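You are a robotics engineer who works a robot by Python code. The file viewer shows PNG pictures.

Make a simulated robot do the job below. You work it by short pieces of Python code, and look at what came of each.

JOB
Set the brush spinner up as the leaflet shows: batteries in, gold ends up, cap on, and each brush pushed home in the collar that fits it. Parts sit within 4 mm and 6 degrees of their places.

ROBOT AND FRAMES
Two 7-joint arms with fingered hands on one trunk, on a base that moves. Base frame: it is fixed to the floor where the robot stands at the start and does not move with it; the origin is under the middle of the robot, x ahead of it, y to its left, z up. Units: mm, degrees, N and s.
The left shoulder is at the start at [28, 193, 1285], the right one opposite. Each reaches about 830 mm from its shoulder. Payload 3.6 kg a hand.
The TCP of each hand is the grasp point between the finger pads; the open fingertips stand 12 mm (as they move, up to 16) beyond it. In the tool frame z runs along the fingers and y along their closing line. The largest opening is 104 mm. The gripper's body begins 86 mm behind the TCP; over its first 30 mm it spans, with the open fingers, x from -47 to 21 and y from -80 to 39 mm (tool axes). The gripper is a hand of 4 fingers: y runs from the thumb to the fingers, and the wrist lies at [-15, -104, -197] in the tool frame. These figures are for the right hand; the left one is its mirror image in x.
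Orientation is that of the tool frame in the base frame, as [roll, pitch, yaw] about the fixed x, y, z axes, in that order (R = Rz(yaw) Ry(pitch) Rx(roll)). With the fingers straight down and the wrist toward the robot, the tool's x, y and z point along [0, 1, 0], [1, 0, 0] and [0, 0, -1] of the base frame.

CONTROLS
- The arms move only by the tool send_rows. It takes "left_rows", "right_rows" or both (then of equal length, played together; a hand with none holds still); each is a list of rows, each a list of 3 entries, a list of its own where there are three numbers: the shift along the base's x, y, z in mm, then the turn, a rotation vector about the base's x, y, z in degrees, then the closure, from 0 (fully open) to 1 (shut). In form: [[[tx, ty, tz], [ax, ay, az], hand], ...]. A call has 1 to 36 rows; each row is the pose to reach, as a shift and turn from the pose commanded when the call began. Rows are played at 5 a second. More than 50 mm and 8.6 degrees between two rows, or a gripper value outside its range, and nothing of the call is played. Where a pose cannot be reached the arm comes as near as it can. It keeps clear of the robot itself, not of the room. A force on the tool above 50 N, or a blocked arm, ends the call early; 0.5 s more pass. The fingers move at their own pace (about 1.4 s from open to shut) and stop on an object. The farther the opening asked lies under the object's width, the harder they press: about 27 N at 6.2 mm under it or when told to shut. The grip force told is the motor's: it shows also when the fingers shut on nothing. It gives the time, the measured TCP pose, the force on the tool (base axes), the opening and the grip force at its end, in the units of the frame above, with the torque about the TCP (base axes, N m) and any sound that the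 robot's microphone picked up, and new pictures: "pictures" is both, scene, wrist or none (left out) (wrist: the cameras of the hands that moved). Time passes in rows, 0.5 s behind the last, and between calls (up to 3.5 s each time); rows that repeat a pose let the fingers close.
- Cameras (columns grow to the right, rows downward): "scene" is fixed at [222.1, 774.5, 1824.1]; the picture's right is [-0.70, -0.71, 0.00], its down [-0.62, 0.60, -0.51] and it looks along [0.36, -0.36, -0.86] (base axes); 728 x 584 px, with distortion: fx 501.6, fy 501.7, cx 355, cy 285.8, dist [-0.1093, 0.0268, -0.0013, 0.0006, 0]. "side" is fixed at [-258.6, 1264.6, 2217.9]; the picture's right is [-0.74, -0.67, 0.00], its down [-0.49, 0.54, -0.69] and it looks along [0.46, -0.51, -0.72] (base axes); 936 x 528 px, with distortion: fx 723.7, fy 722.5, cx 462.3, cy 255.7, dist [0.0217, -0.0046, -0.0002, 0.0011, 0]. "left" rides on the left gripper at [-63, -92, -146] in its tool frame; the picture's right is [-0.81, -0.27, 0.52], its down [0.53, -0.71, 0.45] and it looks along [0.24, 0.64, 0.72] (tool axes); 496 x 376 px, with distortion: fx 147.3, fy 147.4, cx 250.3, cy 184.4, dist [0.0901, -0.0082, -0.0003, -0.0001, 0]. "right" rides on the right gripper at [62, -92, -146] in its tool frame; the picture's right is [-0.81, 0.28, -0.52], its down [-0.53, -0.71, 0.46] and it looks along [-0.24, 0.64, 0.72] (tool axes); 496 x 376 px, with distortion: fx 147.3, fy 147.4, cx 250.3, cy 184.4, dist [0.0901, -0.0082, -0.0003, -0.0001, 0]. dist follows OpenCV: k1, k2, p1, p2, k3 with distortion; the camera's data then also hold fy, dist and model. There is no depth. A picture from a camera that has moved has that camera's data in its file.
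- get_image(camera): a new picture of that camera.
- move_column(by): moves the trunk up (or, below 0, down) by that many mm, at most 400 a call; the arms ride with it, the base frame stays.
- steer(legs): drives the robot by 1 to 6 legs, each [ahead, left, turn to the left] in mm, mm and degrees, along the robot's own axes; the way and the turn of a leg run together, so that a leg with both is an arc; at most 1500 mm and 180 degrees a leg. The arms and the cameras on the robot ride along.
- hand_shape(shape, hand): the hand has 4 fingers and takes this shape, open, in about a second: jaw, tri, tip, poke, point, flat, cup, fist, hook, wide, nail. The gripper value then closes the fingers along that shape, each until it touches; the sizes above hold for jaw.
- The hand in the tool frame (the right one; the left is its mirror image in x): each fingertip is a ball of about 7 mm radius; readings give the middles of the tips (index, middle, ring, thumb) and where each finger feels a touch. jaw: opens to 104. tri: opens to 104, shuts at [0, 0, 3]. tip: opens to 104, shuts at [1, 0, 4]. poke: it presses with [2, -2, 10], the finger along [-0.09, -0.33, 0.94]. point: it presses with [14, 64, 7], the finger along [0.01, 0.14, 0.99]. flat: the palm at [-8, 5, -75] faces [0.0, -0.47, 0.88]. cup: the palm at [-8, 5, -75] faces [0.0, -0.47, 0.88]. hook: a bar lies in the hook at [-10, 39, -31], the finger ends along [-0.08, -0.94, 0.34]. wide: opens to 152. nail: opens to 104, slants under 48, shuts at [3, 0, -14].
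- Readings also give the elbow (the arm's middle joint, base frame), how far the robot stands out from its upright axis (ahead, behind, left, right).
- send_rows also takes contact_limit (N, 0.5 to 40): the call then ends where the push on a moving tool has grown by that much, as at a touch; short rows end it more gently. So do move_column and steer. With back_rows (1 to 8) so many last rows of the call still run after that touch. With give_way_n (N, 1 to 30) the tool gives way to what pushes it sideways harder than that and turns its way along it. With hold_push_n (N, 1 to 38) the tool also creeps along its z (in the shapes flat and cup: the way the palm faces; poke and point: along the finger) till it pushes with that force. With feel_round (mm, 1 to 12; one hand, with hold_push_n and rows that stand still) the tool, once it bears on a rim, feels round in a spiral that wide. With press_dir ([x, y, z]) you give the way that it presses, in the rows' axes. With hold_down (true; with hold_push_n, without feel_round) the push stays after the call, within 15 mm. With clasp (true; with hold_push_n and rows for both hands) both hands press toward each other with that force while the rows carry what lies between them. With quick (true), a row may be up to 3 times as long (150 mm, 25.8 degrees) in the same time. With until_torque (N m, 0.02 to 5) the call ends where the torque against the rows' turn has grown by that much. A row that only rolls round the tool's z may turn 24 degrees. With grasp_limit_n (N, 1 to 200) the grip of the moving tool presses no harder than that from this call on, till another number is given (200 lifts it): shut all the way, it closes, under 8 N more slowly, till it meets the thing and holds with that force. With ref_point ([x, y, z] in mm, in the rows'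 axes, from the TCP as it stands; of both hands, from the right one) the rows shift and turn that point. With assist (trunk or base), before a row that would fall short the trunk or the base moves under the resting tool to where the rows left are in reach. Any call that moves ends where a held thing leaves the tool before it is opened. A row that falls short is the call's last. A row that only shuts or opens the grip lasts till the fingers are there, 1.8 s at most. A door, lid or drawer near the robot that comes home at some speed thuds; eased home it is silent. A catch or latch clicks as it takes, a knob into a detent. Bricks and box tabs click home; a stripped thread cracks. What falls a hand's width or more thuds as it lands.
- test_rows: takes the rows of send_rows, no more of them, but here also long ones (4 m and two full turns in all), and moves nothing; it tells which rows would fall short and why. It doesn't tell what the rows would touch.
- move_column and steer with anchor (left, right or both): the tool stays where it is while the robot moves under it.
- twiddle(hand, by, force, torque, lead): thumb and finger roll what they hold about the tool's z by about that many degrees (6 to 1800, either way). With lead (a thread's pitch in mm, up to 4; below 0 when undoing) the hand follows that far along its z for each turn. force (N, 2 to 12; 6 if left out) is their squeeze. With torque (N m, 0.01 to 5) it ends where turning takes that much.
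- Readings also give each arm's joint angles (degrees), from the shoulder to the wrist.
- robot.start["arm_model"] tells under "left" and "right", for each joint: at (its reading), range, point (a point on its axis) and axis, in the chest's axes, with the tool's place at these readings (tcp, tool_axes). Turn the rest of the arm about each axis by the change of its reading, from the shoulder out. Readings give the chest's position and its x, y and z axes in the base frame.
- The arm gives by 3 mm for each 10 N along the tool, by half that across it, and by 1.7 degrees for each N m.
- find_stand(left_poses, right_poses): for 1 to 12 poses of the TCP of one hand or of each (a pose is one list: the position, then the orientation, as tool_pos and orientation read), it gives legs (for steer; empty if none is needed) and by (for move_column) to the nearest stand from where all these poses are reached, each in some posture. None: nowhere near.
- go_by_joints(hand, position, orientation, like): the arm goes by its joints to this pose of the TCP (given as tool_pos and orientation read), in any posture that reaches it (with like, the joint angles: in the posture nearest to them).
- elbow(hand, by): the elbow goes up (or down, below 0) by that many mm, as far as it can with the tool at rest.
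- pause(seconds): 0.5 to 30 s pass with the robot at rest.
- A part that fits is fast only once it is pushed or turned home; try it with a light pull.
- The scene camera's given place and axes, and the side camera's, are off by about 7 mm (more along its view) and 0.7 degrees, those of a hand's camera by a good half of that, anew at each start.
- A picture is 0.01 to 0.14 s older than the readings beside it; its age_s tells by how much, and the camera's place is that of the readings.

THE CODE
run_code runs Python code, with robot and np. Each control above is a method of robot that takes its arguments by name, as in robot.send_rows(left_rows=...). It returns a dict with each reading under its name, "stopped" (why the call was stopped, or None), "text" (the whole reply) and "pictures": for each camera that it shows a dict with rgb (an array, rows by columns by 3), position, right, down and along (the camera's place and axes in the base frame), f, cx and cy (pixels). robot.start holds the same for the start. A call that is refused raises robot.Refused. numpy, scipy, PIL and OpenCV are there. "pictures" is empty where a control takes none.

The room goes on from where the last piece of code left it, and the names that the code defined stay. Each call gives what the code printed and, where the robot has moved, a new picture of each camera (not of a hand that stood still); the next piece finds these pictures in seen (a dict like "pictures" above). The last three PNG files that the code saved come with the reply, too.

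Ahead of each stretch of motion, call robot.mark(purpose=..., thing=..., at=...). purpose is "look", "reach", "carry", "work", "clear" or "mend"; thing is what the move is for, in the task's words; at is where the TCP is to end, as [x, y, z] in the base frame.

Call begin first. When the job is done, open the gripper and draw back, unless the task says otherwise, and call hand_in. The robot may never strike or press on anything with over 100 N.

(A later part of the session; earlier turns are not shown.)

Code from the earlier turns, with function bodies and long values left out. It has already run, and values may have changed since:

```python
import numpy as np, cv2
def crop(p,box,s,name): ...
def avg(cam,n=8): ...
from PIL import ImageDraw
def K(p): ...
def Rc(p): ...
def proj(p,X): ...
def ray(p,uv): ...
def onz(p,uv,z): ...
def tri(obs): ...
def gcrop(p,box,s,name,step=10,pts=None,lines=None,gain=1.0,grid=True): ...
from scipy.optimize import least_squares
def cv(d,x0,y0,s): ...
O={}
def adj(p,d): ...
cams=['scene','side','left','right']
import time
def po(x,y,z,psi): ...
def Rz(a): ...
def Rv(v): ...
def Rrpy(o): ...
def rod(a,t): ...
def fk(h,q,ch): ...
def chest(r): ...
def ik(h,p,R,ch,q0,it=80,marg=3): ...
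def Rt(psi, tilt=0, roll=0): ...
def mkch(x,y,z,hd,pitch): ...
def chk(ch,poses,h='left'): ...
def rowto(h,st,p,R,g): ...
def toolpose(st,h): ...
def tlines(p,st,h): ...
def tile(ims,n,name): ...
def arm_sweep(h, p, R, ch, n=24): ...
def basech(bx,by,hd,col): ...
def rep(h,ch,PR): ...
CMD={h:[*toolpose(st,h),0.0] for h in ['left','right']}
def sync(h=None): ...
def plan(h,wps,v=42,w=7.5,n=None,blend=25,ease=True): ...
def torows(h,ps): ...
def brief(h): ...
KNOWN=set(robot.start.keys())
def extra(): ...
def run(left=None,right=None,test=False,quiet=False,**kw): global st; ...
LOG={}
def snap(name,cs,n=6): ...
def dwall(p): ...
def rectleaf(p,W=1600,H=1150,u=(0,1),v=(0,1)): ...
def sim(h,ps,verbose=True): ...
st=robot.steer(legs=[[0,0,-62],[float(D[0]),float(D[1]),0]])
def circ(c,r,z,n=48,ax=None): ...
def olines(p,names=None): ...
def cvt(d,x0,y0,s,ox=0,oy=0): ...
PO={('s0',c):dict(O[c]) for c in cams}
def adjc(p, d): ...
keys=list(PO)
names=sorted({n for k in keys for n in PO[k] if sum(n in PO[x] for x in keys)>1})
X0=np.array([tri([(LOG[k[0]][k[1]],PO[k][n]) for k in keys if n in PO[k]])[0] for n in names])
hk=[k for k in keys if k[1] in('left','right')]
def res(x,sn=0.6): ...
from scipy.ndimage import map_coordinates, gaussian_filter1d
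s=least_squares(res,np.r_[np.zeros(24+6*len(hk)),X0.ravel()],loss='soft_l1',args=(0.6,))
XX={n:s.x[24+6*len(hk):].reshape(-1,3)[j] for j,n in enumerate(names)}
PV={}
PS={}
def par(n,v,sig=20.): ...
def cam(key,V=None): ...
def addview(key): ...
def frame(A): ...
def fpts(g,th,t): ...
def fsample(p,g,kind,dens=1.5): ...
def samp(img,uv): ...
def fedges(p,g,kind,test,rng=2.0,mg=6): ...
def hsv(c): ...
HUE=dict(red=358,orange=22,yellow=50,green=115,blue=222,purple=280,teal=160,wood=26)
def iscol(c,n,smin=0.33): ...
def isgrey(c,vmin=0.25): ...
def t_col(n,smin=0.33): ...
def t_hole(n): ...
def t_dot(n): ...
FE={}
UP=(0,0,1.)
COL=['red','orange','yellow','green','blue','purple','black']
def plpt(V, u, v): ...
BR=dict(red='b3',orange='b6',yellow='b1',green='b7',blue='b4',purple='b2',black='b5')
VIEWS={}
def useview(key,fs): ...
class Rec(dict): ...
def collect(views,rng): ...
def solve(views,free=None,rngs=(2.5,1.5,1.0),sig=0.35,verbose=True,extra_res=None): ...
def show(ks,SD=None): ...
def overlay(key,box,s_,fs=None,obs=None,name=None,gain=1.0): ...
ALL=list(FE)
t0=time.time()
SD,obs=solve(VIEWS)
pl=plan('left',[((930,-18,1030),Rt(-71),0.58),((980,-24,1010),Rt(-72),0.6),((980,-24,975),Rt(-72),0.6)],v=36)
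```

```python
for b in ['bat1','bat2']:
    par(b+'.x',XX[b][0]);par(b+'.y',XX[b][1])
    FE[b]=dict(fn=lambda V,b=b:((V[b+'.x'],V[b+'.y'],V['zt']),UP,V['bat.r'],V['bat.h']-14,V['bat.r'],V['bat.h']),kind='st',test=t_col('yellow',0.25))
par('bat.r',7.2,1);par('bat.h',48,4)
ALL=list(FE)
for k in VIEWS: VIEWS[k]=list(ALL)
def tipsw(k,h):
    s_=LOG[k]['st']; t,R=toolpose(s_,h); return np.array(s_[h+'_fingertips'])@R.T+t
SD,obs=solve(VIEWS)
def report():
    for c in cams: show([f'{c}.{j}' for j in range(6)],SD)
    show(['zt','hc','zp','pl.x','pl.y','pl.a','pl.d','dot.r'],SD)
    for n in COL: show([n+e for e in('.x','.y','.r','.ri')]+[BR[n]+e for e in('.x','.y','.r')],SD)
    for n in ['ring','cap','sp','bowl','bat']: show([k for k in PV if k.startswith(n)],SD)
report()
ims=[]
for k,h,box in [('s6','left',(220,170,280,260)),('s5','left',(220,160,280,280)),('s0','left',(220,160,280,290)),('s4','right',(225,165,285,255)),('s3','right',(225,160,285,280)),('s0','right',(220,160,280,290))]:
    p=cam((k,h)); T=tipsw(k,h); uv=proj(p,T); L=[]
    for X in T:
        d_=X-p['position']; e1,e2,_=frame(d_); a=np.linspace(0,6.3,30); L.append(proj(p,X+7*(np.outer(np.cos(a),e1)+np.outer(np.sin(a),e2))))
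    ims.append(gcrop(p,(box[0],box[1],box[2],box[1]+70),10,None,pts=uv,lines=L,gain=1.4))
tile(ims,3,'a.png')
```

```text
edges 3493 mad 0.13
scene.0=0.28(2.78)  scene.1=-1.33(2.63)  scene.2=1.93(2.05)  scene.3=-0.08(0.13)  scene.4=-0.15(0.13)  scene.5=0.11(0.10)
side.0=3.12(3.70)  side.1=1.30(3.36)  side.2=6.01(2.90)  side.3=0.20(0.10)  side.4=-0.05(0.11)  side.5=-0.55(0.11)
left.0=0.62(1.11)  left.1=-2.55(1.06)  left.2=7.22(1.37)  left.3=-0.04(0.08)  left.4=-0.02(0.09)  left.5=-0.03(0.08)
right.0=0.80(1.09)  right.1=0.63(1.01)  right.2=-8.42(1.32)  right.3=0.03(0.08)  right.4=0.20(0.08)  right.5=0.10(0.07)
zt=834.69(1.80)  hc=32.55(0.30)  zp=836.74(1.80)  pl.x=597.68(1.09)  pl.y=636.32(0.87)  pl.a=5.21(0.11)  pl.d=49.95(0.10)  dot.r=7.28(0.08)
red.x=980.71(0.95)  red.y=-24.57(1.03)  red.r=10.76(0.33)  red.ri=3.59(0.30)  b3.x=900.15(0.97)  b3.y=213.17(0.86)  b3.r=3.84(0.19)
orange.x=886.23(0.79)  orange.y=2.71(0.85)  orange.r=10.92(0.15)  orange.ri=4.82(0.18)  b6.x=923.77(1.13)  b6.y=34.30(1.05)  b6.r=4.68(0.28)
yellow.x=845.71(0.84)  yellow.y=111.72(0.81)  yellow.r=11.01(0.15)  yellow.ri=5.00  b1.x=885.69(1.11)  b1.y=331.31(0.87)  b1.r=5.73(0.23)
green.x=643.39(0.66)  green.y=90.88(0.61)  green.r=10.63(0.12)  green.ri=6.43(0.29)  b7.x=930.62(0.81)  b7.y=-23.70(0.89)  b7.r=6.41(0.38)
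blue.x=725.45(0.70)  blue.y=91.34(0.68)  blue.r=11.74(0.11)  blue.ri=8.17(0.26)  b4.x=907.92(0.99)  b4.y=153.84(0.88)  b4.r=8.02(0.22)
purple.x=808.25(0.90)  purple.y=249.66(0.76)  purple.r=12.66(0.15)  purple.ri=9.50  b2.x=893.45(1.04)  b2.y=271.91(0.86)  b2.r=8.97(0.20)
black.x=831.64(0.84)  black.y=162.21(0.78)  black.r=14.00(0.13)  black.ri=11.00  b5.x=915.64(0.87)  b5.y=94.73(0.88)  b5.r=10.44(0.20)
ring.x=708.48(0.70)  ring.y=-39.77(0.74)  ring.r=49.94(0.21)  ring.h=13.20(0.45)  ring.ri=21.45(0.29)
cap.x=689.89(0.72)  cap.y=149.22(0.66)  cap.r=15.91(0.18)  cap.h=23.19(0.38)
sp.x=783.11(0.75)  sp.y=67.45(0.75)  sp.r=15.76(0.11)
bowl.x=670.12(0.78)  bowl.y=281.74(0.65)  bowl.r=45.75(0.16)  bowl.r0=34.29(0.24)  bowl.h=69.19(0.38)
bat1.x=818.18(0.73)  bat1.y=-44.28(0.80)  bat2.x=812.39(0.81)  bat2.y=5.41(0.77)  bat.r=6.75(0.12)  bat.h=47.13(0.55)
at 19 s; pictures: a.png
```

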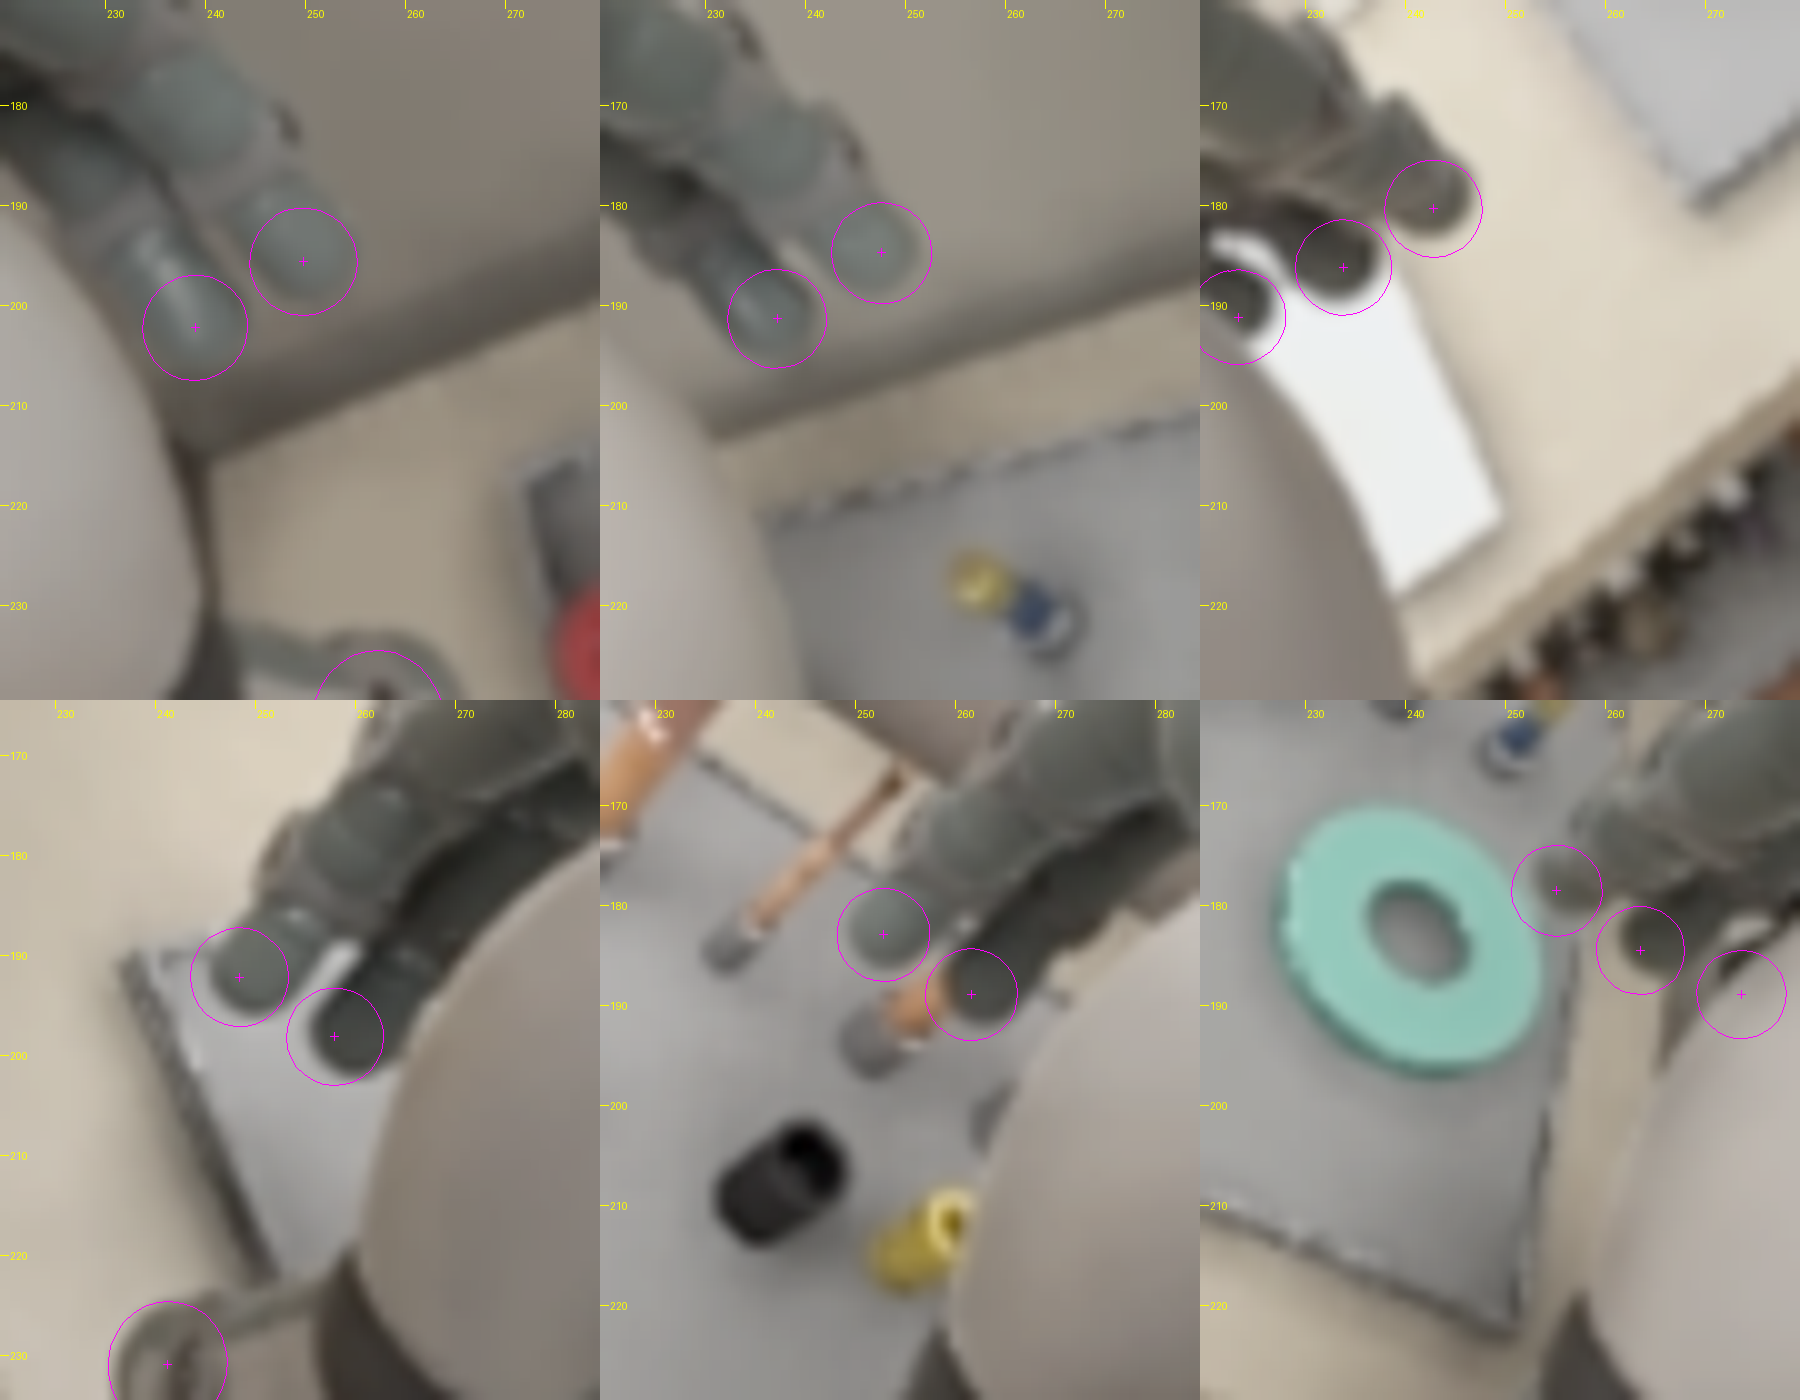

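```python
def hold(h,g,n=1): return [(CMD[h][0].copy(),CMD[h][1].copy(),g)]*n
def go(h,ps,**kw): return run(**{h:ps},**kw)
xy=np.array([PV['red.x'],PV['red.y']])+[-0.3,0.2]
go('left',plan('left',[((*xy,890),None,0.62)],v=28))
if not st['stopped']: go('left',plan('left',[((*xy,861),None,0.62)],v=5,ease=False),contact_limit=4)
if not st['stopped']:
    snap('s7',['left'],n=12); useview(('s7','left'),ALL)
    go('left',hold('left',1.0),grasp_limit_n=18); print(st['text'])
    snap('s8',['left'],n=12); useview(('s8','left'),ALL)
    tile([overlay((k,'left'),(210,160,320,270),8) for k in ['s7','s8']],2,'a.png')
```

```text
left pos [980.8 -21.8 891.3] psi -71.9 z [-0.002 -0.001 -1.   ] F [0.5, -0.2, -0.4] T [0.03, -0.02, -0.04] w 39.5 gf 0.2 | stop: None
   {"left joints allow a turn about the tool's z of": [10.0, -120.0], 'stops so far': 2}
left pos [980.6 -22.3 862.4] psi -71.9 z [-0.002 -0.001 -1.   ] F [0.1, -0.3, -0.5] T [-0.01, 0.01, 0.02] w 39.5 gf 0.1 | stop: None
   {"left joints allow a turn about the tool's z of": [10.0, -120.0], 'stops so far': 2}
left pos [980.9 -21.9 862.5] psi -71.9 z [-0.002 -0.001 -1.   ] F [0.0, -0.1, -0.8] T [0.0, 0.05, 0.02] w 13.0 gf 15.5 | stop: None
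   {'left_mean force': [0.13, -0.27, 0.01], 'left_touch': [[-5.8, 6.3, 4.2], [7.6, 10.9, 3.9], None, [-0.1, -9.7, 2.6]], 'right_mean force': [0.03, 0.14, -0.2], "left joints allow a turn about the tool's z of": [10.0, -120.0], 'stops so far': 2}
clock: 23.6
left_tool_pos: [980.9, -21.9, 862.5]
left_orientation: [180.0, 0.1, 18.1]
left_ft_force: [0.0, -0.1, -0.8]
left_mean force: [0.13, -0.27, 0.01]
left_ft_torque: [0.0, 0.05, 0.02]
left_width: 13.0
left_gripper_force: 15.5
left_shape: tri
left_fingertips: [[-9.4, 11.2, 3.1], [8.7, 14.6, 3.6], [25.2, -7.8, -57.1], [-0.6, -14.9, 3.1]]
left_touch: [[-5.8, 6.3, 4.2], [7.6, 10.9, 3.9], -, [-0.1, -9.7, 2.6]]
left_joint angles: [46.5, 46.5, -2.7, 39.3, 69.2, -57.4, -53.5]
left_elbow: [706.8, 201.9, 1119.1]
right_tool_pos: [426.6, -13.0, 935.3]
right_orientation: [-180.0, 0.1, 78.3]
right_ft_force: [0.2, -0.7, 0.2]
right_mean force: [0.03, 0.14, -0.2]
right_ft_torque: [0.0, 0.03, 0.0]
right_width: 41.8
right_gripper_force: 0.1
right_shape: tri
right_fingertips: [[7.7, 28.2, 4.1], [-8.8, 27.6, 3.1], [-24.6, -7.5, -54.7], [0.1, -29.0, 3.0]]
right_joint angles: [36.3, 21.5, -72.4, 137.8, 10.1, -89.6, 33.0]
right_elbow: [81.2, -111.7, 1008.0]
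left joints allow a turn about the tool's z of: [10.0, -120.0]
trunk travel left (down, up): [-506.0, 30.0]
robot x, y, heading: [257.2, 156.9, -61.8]
stands out: [553.0, 260.0, 642.0, 353.0]
chest position: [261.8, 144.4, 1289.0]
chest axes: [[0.458, -0.8555, -0.2417], [0.8816, 0.472, -0.0001], [0.1141, -0.213, 0.9704]]
stops so far: 2
at 24 s; pictures: scene, left, side, a.png
```

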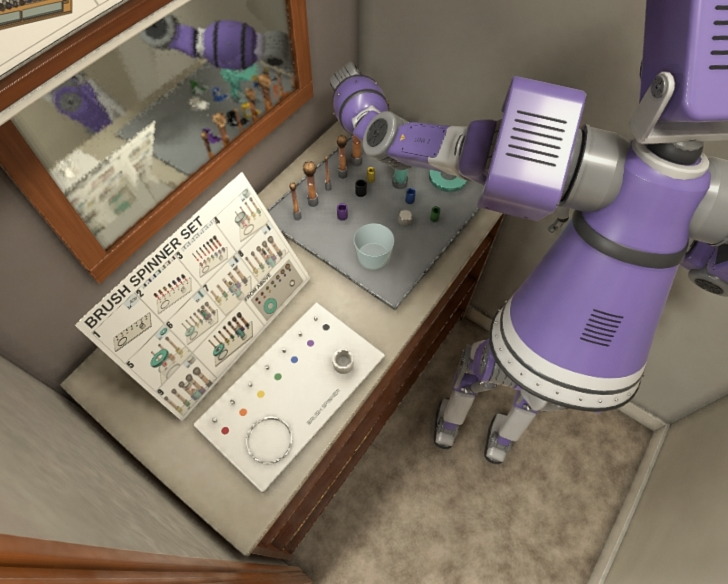

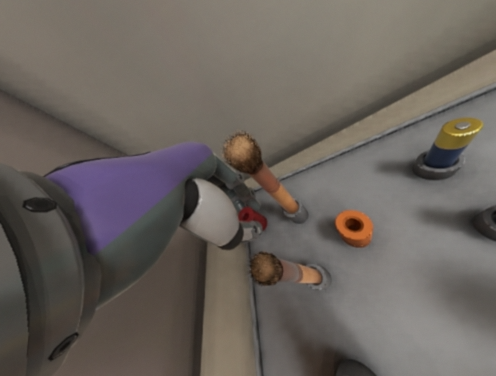

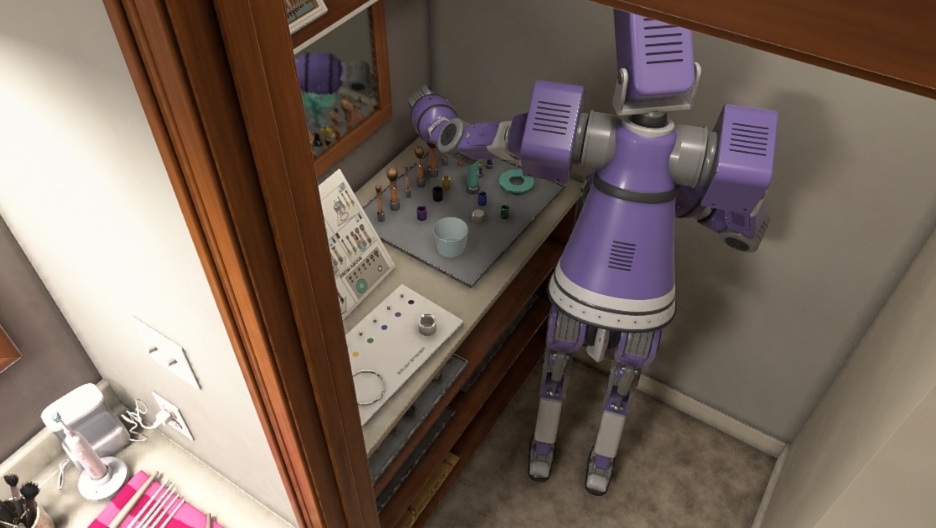

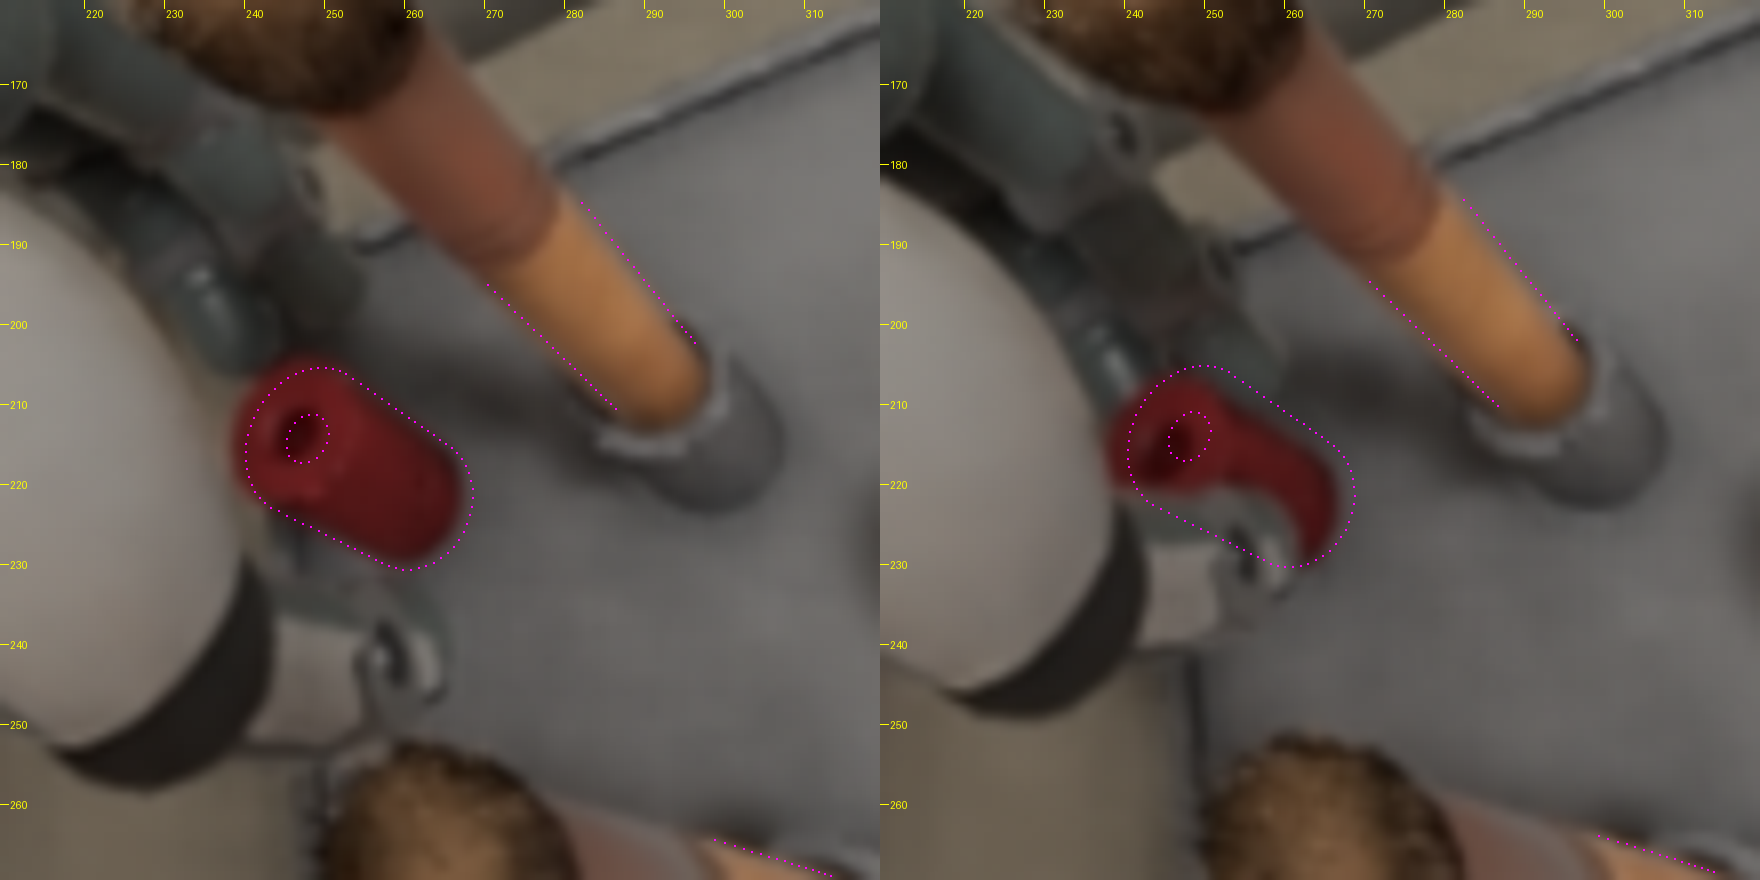

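```python
VIEWS['s8','left']=[f for f in ALL if not f.startswith('red')]
SD,obs=solve(VIEWS); report()
def circ3(T):
    T=np.array(T,float); A=2*(T[1:,:2]-T[0,:2]); b=(T[1:,:2]**2).sum(1)-(T[0,:2]**2).sum(); c=np.linalg.solve(A,b); return np.round(c,1),round(np.linalg.norm(T[0,:2]-c),1)
def grip(h):
    T=st.get(h+'_touch'); F=st[h+'_fingertips']
    s_='tips %s -> %s'%(F,circ3([F[0],F[1],F[3]]))
    if T: s_+=' touch %s'%T
    if T and all(T[i] is not None for i in(0,1,3)): s_+=' -> %s'%(circ3([T[0],T[1],T[3]]),)
    print(s_)
KNOWN|={'stops so far',"left joints allow a turn about the tool's z of","right joints allow a turn about the tool's z of",'left_touch','right_touch'}
p0=CMD['left'][0]
pl=plan('left',[(p0+[0,0,165],None,1),((900,20,1045),Rt(-70),1),((745,55,1040),Rt(-65),1)],v=36)
sim('left',pl)
robot.mark(purpose='carry',thing='red collar',at=[614,789,865])
if run(left=pl,test=True):
    run(left=pl); grip('left'); print(st['left_elbow'])
    snap('s9',['left'],n=12)
    gcrop(cam(('s9','left')),(210,170,300,260),10,'a.png')
```

```text
edges 3849 mad 0.13
scene.0=0.64(2.75)  scene.1=-1.14(2.59)  scene.2=1.64(2.02)  scene.3=-0.06(0.12)  scene.4=-0.17(0.13)  scene.5=0.13(0.10)
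side.0=3.07(3.68)  side.1=1.61(3.34)  side.2=5.73(2.84)  side.3=0.21(0.10)  side.4=-0.04(0.11)  side.5=-0.53(0.11)
left.0=0.85(1.07)  left.1=-2.63(1.03)  left.2=7.13(1.36)  left.3=-0.00(0.07)  left.4=-0.05(0.08)  left.5=-0.03(0.08)
right.0=1.03(1.08)  right.1=0.73(1.00)  right.2=-8.45(1.31)  right.3=0.03(0.08)  right.4=0.22(0.08)  right.5=0.11(0.07)
zt=834.66(1.77)  hc=32.69(0.28)  zp=836.73(1.79)  pl.x=598.01(1.06)  pl.y=636.21(0.84)  pl.a=5.19(0.11)  pl.d=49.98(0.10)  dot.r=7.29(0.08)
red.x=981.54(0.81)  red.y=-25.40(0.91)  red.r=10.68(0.20)  red.ri=3.68(0.18)  b3.x=900.50(0.89)  b3.y=212.82(0.82)  b3.r=3.88(0.20)
orange.x=886.97(0.67)  orange.y=1.93(0.77)  orange.r=10.96(0.09)  orange.ri=4.81(0.08)  b6.x=923.94(0.93)  b6.y=34.20(0.81)  b6.r=4.51(0.12)
yellow.x=846.11(0.76)  yellow.y=111.32(0.76)  yellow.r=11.00(0.15)  yellow.ri=5.00  b1.x=886.03(1.04)  b1.y=331.02(0.85)  b1.r=5.77(0.23)
green.x=643.60(0.60)  green.y=90.57(0.58)  green.r=10.62(0.12)  green.ri=6.58(0.27)  b7.x=930.70(0.74)  b7.y=-23.70(0.87)  b7.r=6.27(0.14)
blue.x=725.74(0.63)  blue.y=90.99(0.65)  blue.r=11.74(0.11)  blue.ri=8.19(0.26)  b4.x=908.34(0.91)  b4.y=153.42(0.84)  b4.r=7.98(0.22)
purple.x=808.60(0.82)  purple.y=249.34(0.73)  purple.r=12.66(0.15)  purple.ri=9.50  b2.x=893.88(0.96)  b2.y=271.55(0.83)  b2.r=8.96(0.20)
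black.x=831.99(0.76)  black.y=161.85(0.74)  black.r=13.97(0.13)  black.ri=11.00  b5.x=916.14(0.78)  b5.y=94.11(0.84)  b5.r=10.30(0.21)
ring.x=708.76(0.64)  ring.y=-40.23(0.68)  ring.r=49.97(0.21)  ring.h=13.17(0.44)  ring.ri=21.48(0.29)
cap.x=690.17(0.65)  cap.y=148.87(0.62)  cap.r=15.91(0.18)  cap.h=23.21(0.38)
sp.x=783.39(0.67)  sp.y=67.07(0.71)  sp.r=15.77(0.11)
bowl.x=670.37(0.73)  bowl.y=281.49(0.62)  bowl.r=45.77(0.16)  bowl.r0=34.28(0.23)  bowl.h=69.26(0.37)
bat1.x=818.71(0.62)  bat1.y=-44.94(0.73)  bat2.x=812.97(0.72)  bat2.y=4.73(0.71)  bat.r=6.81(0.05)  bat.h=46.60(0.44)
sim q [-13.  48.  43. 135.  61. -84.   9.] maxerr 0.0 elbow end [ 623.  394. 1099.] min z 1099 min wall 360
TEST every row is in reach
left 
left pos [ 746.8   57.6 1041.7] psi -65.0 z [ 0.005 -0.002 -1.   ] F [0.0, -0.2, -0.3] T [0.02, -0.03, -0.04] w 12.3 gf 18.1 | stop: None
tips [[-8.7, 10.4, 3.0], [8.7, 14.6, 3.6], [25.0, -5.2, -64.8], [0.2, -13.4, 3.0]] -> (array([2.7, 1.1]), np.float64(14.7)) touch [[-6.3, 7.3, 3.9], [8.5, 10.4, 4.0], None, [0.2, -9.2, 1.2]] -> (array([2.7, 1.3]), np.float64(10.8))
[618.8, 387.4, 1089.3]
at 27 s; pictures: scene, left, side, a.png
```

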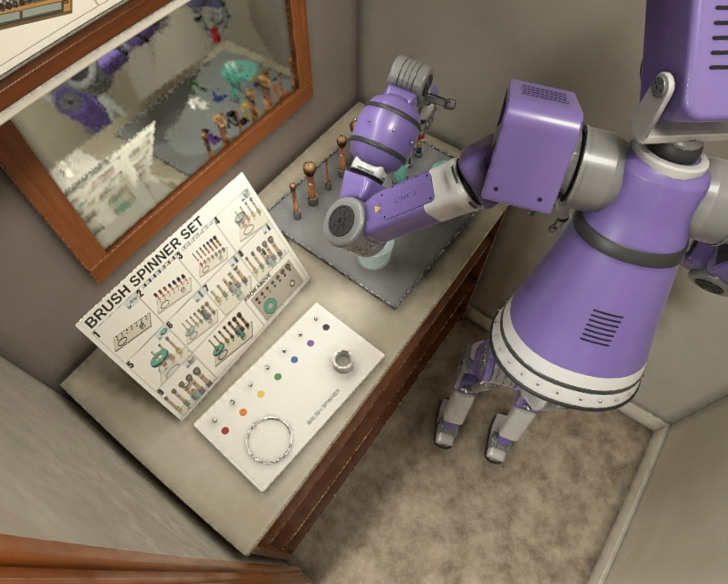

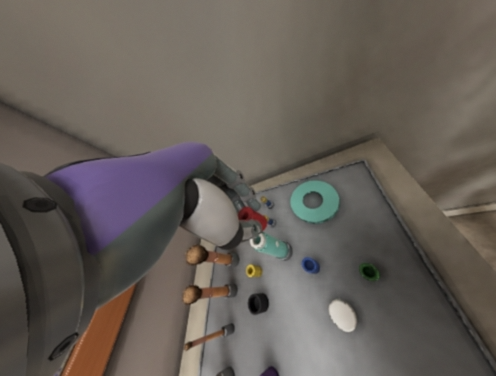

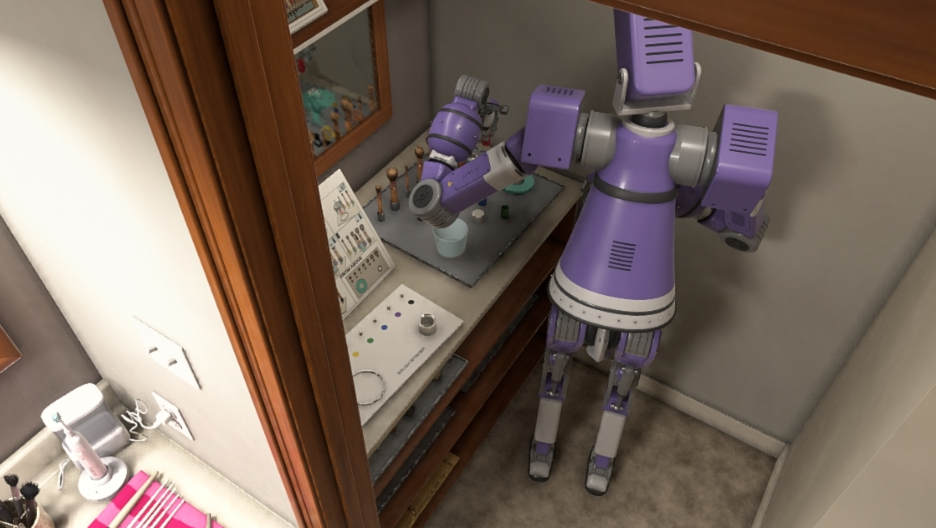

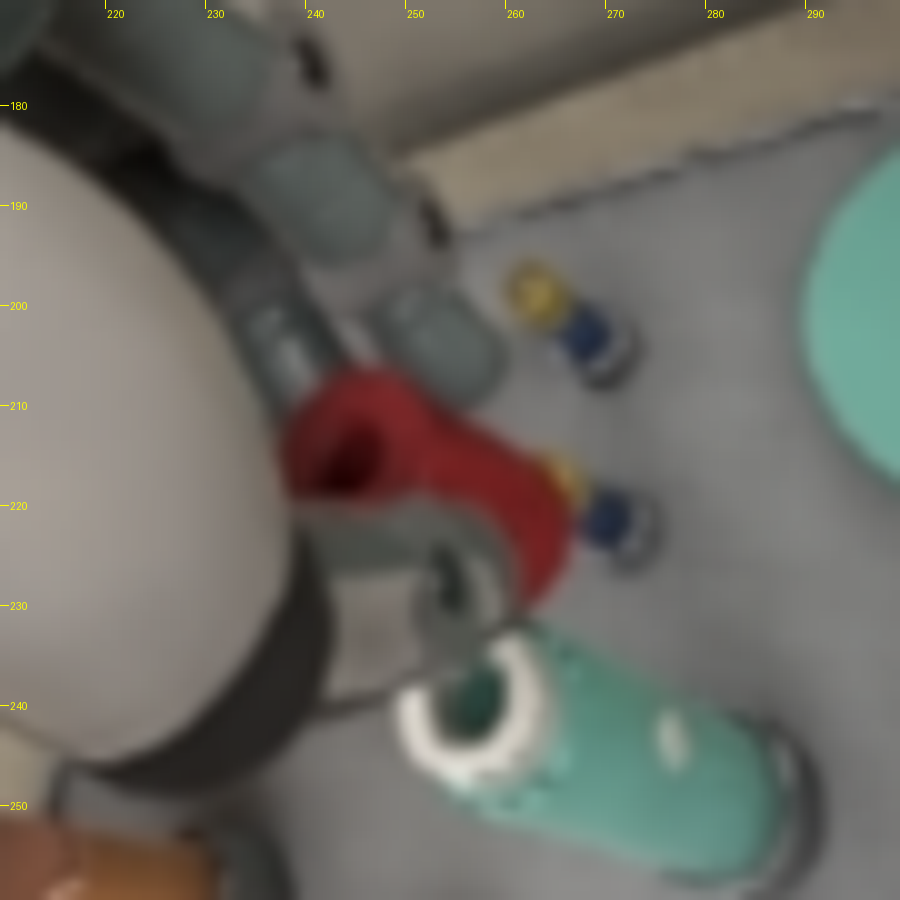

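```python
useview(('s9','left'),[f for f in ALL if not f.startswith('red')])
def base(): return np.array(st['robot x, y, heading'],float)
b=base(); D=Rz(-b[2])@np.array([218-b[0],335-b[1],0])
# left door jamb, from two views
print(onz(cam(('s4','right')),[(113,168),(135,168)],0).round(), onz(cam(('s0','left')),[(262,318),(268,303)],0).round())
robot.mark(purpose='carry',thing='red collar',at=[614,789,865])
st=robot.steer(legs=[[float(D[0]),float(D[1]),0],[0,0,62]]); sync()
print(st['text'])
```

```text
[[283. 915.   0.]
 [383. 919.   0.]] [[257. 949.   0.]
 [312. 877.   0.]]
clock: 31.0
left_tool_pos: [529.1, 719.6, 1040.3]
left_orientation: [179.9, -0.1, 87.5]
left_ft_force: [0.1, 0.1, -0.2]
left_ft_torque: [-0.04, 0.02, 0.02]
left_width: 11.8
left_gripper_force: 18.4
left_shape: tri
left_fingertips: [[-8.7, 10.4, 3.0], [8.2, 15.8, 4.1], [25.0, -3.9, -64.7], [0.2, -13.4, 3.0]]
left_touch: [[-6.4, 7.5, 4.1], [7.1, 10.4, 3.8], -, [0.6, -9.2, 3.6]]
left_joint angles: [-10.4, 45.7, 42.7, 134.9, 60.0, -86.3, 7.0]
left_elbow: [177.8, 761.7, 1090.1]
right_tool_pos: [443.8, 404.2, 933.9]
right_orientation: [-180.0, 0.1, 140.8]
right_ft_force: [-0.6, -0.6, 0.0]
right_ft_torque: [-0.01, -0.01, 0.01]
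right_width: 41.8
right_gripper_force: 0.0
right_shape: tri
right_fingertips: [[7.7, 28.2, 4.1], [-8.8, 27.6, 3.1], [-24.6, -7.5, -54.7], [0.1, -29.0, 3.0]]
right_joint angles: [36.4, 21.4, -72.4, 137.8, 10.1, -89.6, 33.0]
right_elbow: [374.6, 53.5, 1012.2]
trunk travel left (down, up): [-506.0, 30.0]
robot x, y, heading: [217.7, 331.7, 0.8]
stands out: [371.0, 260.0, 502.0, 353.0]
chest position: [228.3, 331.1, 1288.2]
chest axes: [[0.9703, 0.0123, -0.2415], [-0.0127, 0.9999, 0.0], [0.2415, 0.0031, 0.9704]]
stops so far: 2
at 31 s; pictures: scene, right, left, side
```

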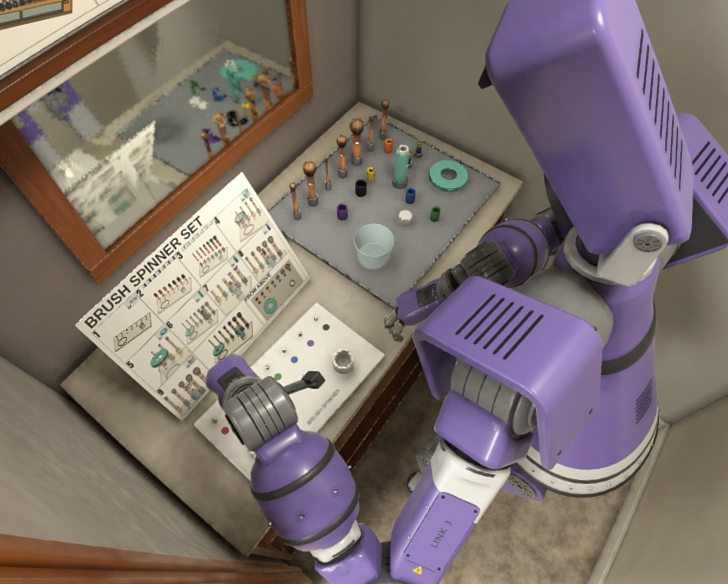

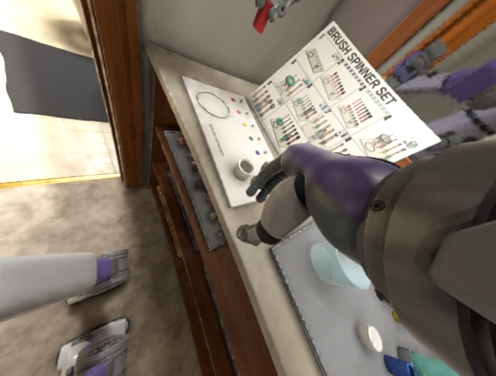

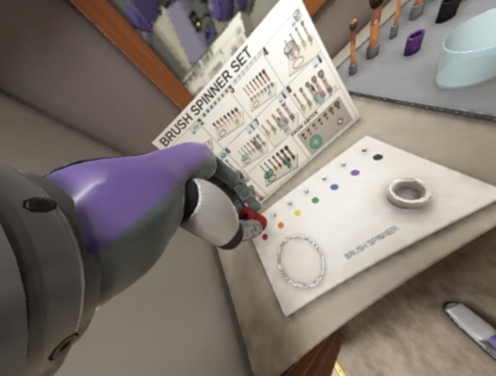

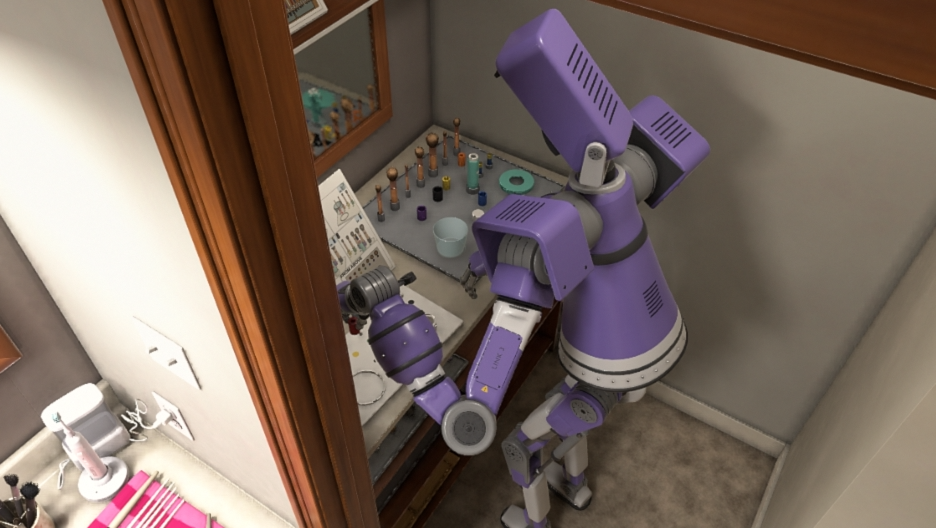

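```python
snap('s10',['left','right','scene','side'],n=16)
ALL=[f for f in ALL if not f.startswith('red')]
useview(('s10','left'),ALL); useview(('s10','right'),ALL)
SD,obs=solve(VIEWS); report()
par('peg.u',30,3); par('peg.r',3,1); par('peg.h',10,4)
def pegpos(i,V=None):
    V=PV if V is None else V
    return np.array(plpt(V,V['peg.u'],(3-i)*V['pl.d']))
def pegims(key,s_=12,w=12,gain=0.6):
    p=cam(key); out=[]
    for i in range(7):
        B=pegpos(i); u=proj(p,B+[0,0,4])[0]
        L=[proj(p,circ(B,PV['peg.r'],B[2])),proj(p,circ(B,PV['peg.r'],B[2]+PV['peg.h']))]
        out.append((gcrop(p,(u[0]-w,u[1]-w,u[0]+w,u[1]+w),s_,None,gain=gain,grid=False),gcrop(p,(u[0]-w,u[1]-w,u[0]+w,u[1]+w),s_,None,lines=L,gain=gain,grid=False)))
    return [o[0] for o in out]+[o[1] for o in out]
tile(pegims(('s0','scene'),14,8)+pegims(('s10','left'),14,8)+pegims(('s10','right'),14,8),7,'a.png')
rectleaf(cam(('s10','left'))).save('b.png')
tile([gcrop(cam(('s10','right')),(230,0,310,50),10,None,gain=1.3),gcrop(cam(('s10','left')),(220,195,300,245),10,None,gain=1.3)],2,'c.png')
```

```text
edges 4637 mad 0.13
scene.0=0.29(2.68)  scene.1=-0.98(2.54)  scene.2=2.32(1.89)  scene.3=-0.02(0.12)  scene.4=-0.17(0.13)  scene.5=0.16(0.09)
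side.0=3.18(3.62)  side.1=1.41(3.26)  side.2=6.20(2.64)  side.3=0.22(0.10)  side.4=-0.05(0.11)  side.5=-0.49(0.10)
left.0=0.51(1.03)  left.1=-2.98(0.99)  left.2=7.45(1.34)  left.3=0.03(0.06)  left.4=-0.04(0.07)  left.5=0.01(0.06)
right.0=0.92(1.03)  right.1=0.77(0.94)  right.2=-8.38(1.29)  right.3=0.04(0.07)  right.4=0.25(0.07)  right.5=0.15(0.06)
zt=834.91(1.75)  hc=32.85(0.25)  zp=837.02(1.76)  pl.x=598.57(0.91)  pl.y=635.88(0.71)  pl.a=5.17(0.09)  pl.d=49.94(0.09)  dot.r=7.24(0.07)
red.x=981.69(0.78)  red.y=-25.79(0.88)  red.r=10.64(0.20)  red.ri=3.66(0.18)  b3.x=900.82(0.82)  b3.y=212.57(0.78)  b3.r=3.79(0.17)
orange.x=887.40(0.63)  orange.y=1.47(0.74)  orange.r=10.99(0.08)  orange.ri=4.65(0.07)  b6.x=924.24(0.90)  b6.y=33.76(0.78)  b6.r=4.50(0.11)
yellow.x=846.44(0.70)  yellow.y=111.04(0.73)  yellow.r=11.05(0.14)  yellow.ri=5.40(0.44)  b1.x=886.65(0.95)  b1.y=330.66(0.80)  b1.r=5.61(0.19)
green.x=643.98(0.55)  green.y=90.45(0.55)  green.r=10.74(0.10)  green.ri=6.84(0.18)  b7.x=930.70(0.73)  b7.y=-23.66(0.87)  b7.r=6.25(0.14)
blue.x=725.95(0.59)  blue.y=90.85(0.62)  blue.r=11.76(0.10)  blue.ri=8.19(0.18)  b4.x=908.61(0.87)  b4.y=153.05(0.80)  b4.r=7.89(0.21)
purple.x=809.17(0.74)  purple.y=249.10(0.68)  purple.r=12.77(0.12)  purple.ri=9.50  b2.x=894.07(0.88)  b2.y=271.26(0.79)  b2.r=9.03(0.17)
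black.x=832.22(0.70)  black.y=161.63(0.70)  black.r=14.02(0.10)  black.ri=11.00  b5.x=916.35(0.73)  b5.y=93.95(0.80)  b5.r=10.22(0.18)
ring.x=708.94(0.59)  ring.y=-40.36(0.65)  ring.r=49.97(0.19)  ring.h=13.17(0.40)  ring.ri=21.49(0.25)
cap.x=690.28(0.60)  cap.y=148.94(0.59)  cap.r=15.90(0.13)  cap.h=23.50(0.30)
sp.x=783.59(0.64)  sp.y=66.90(0.69)  sp.r=15.76(0.10)
bowl.x=670.79(0.65)  bowl.y=281.43(0.58)  bowl.r=45.79(0.14)  bowl.r0=34.18(0.20)  bowl.h=69.30(0.30)
bat1.x=818.94(0.60)  bat1.y=-45.28(0.70)  bat2.x=813.25(0.69)  bat2.y=4.39(0.69)  bat.r=6.81(0.05)  bat.h=46.46(0.41)
at 31 s; pictures: a.png, b.png, c.png
```

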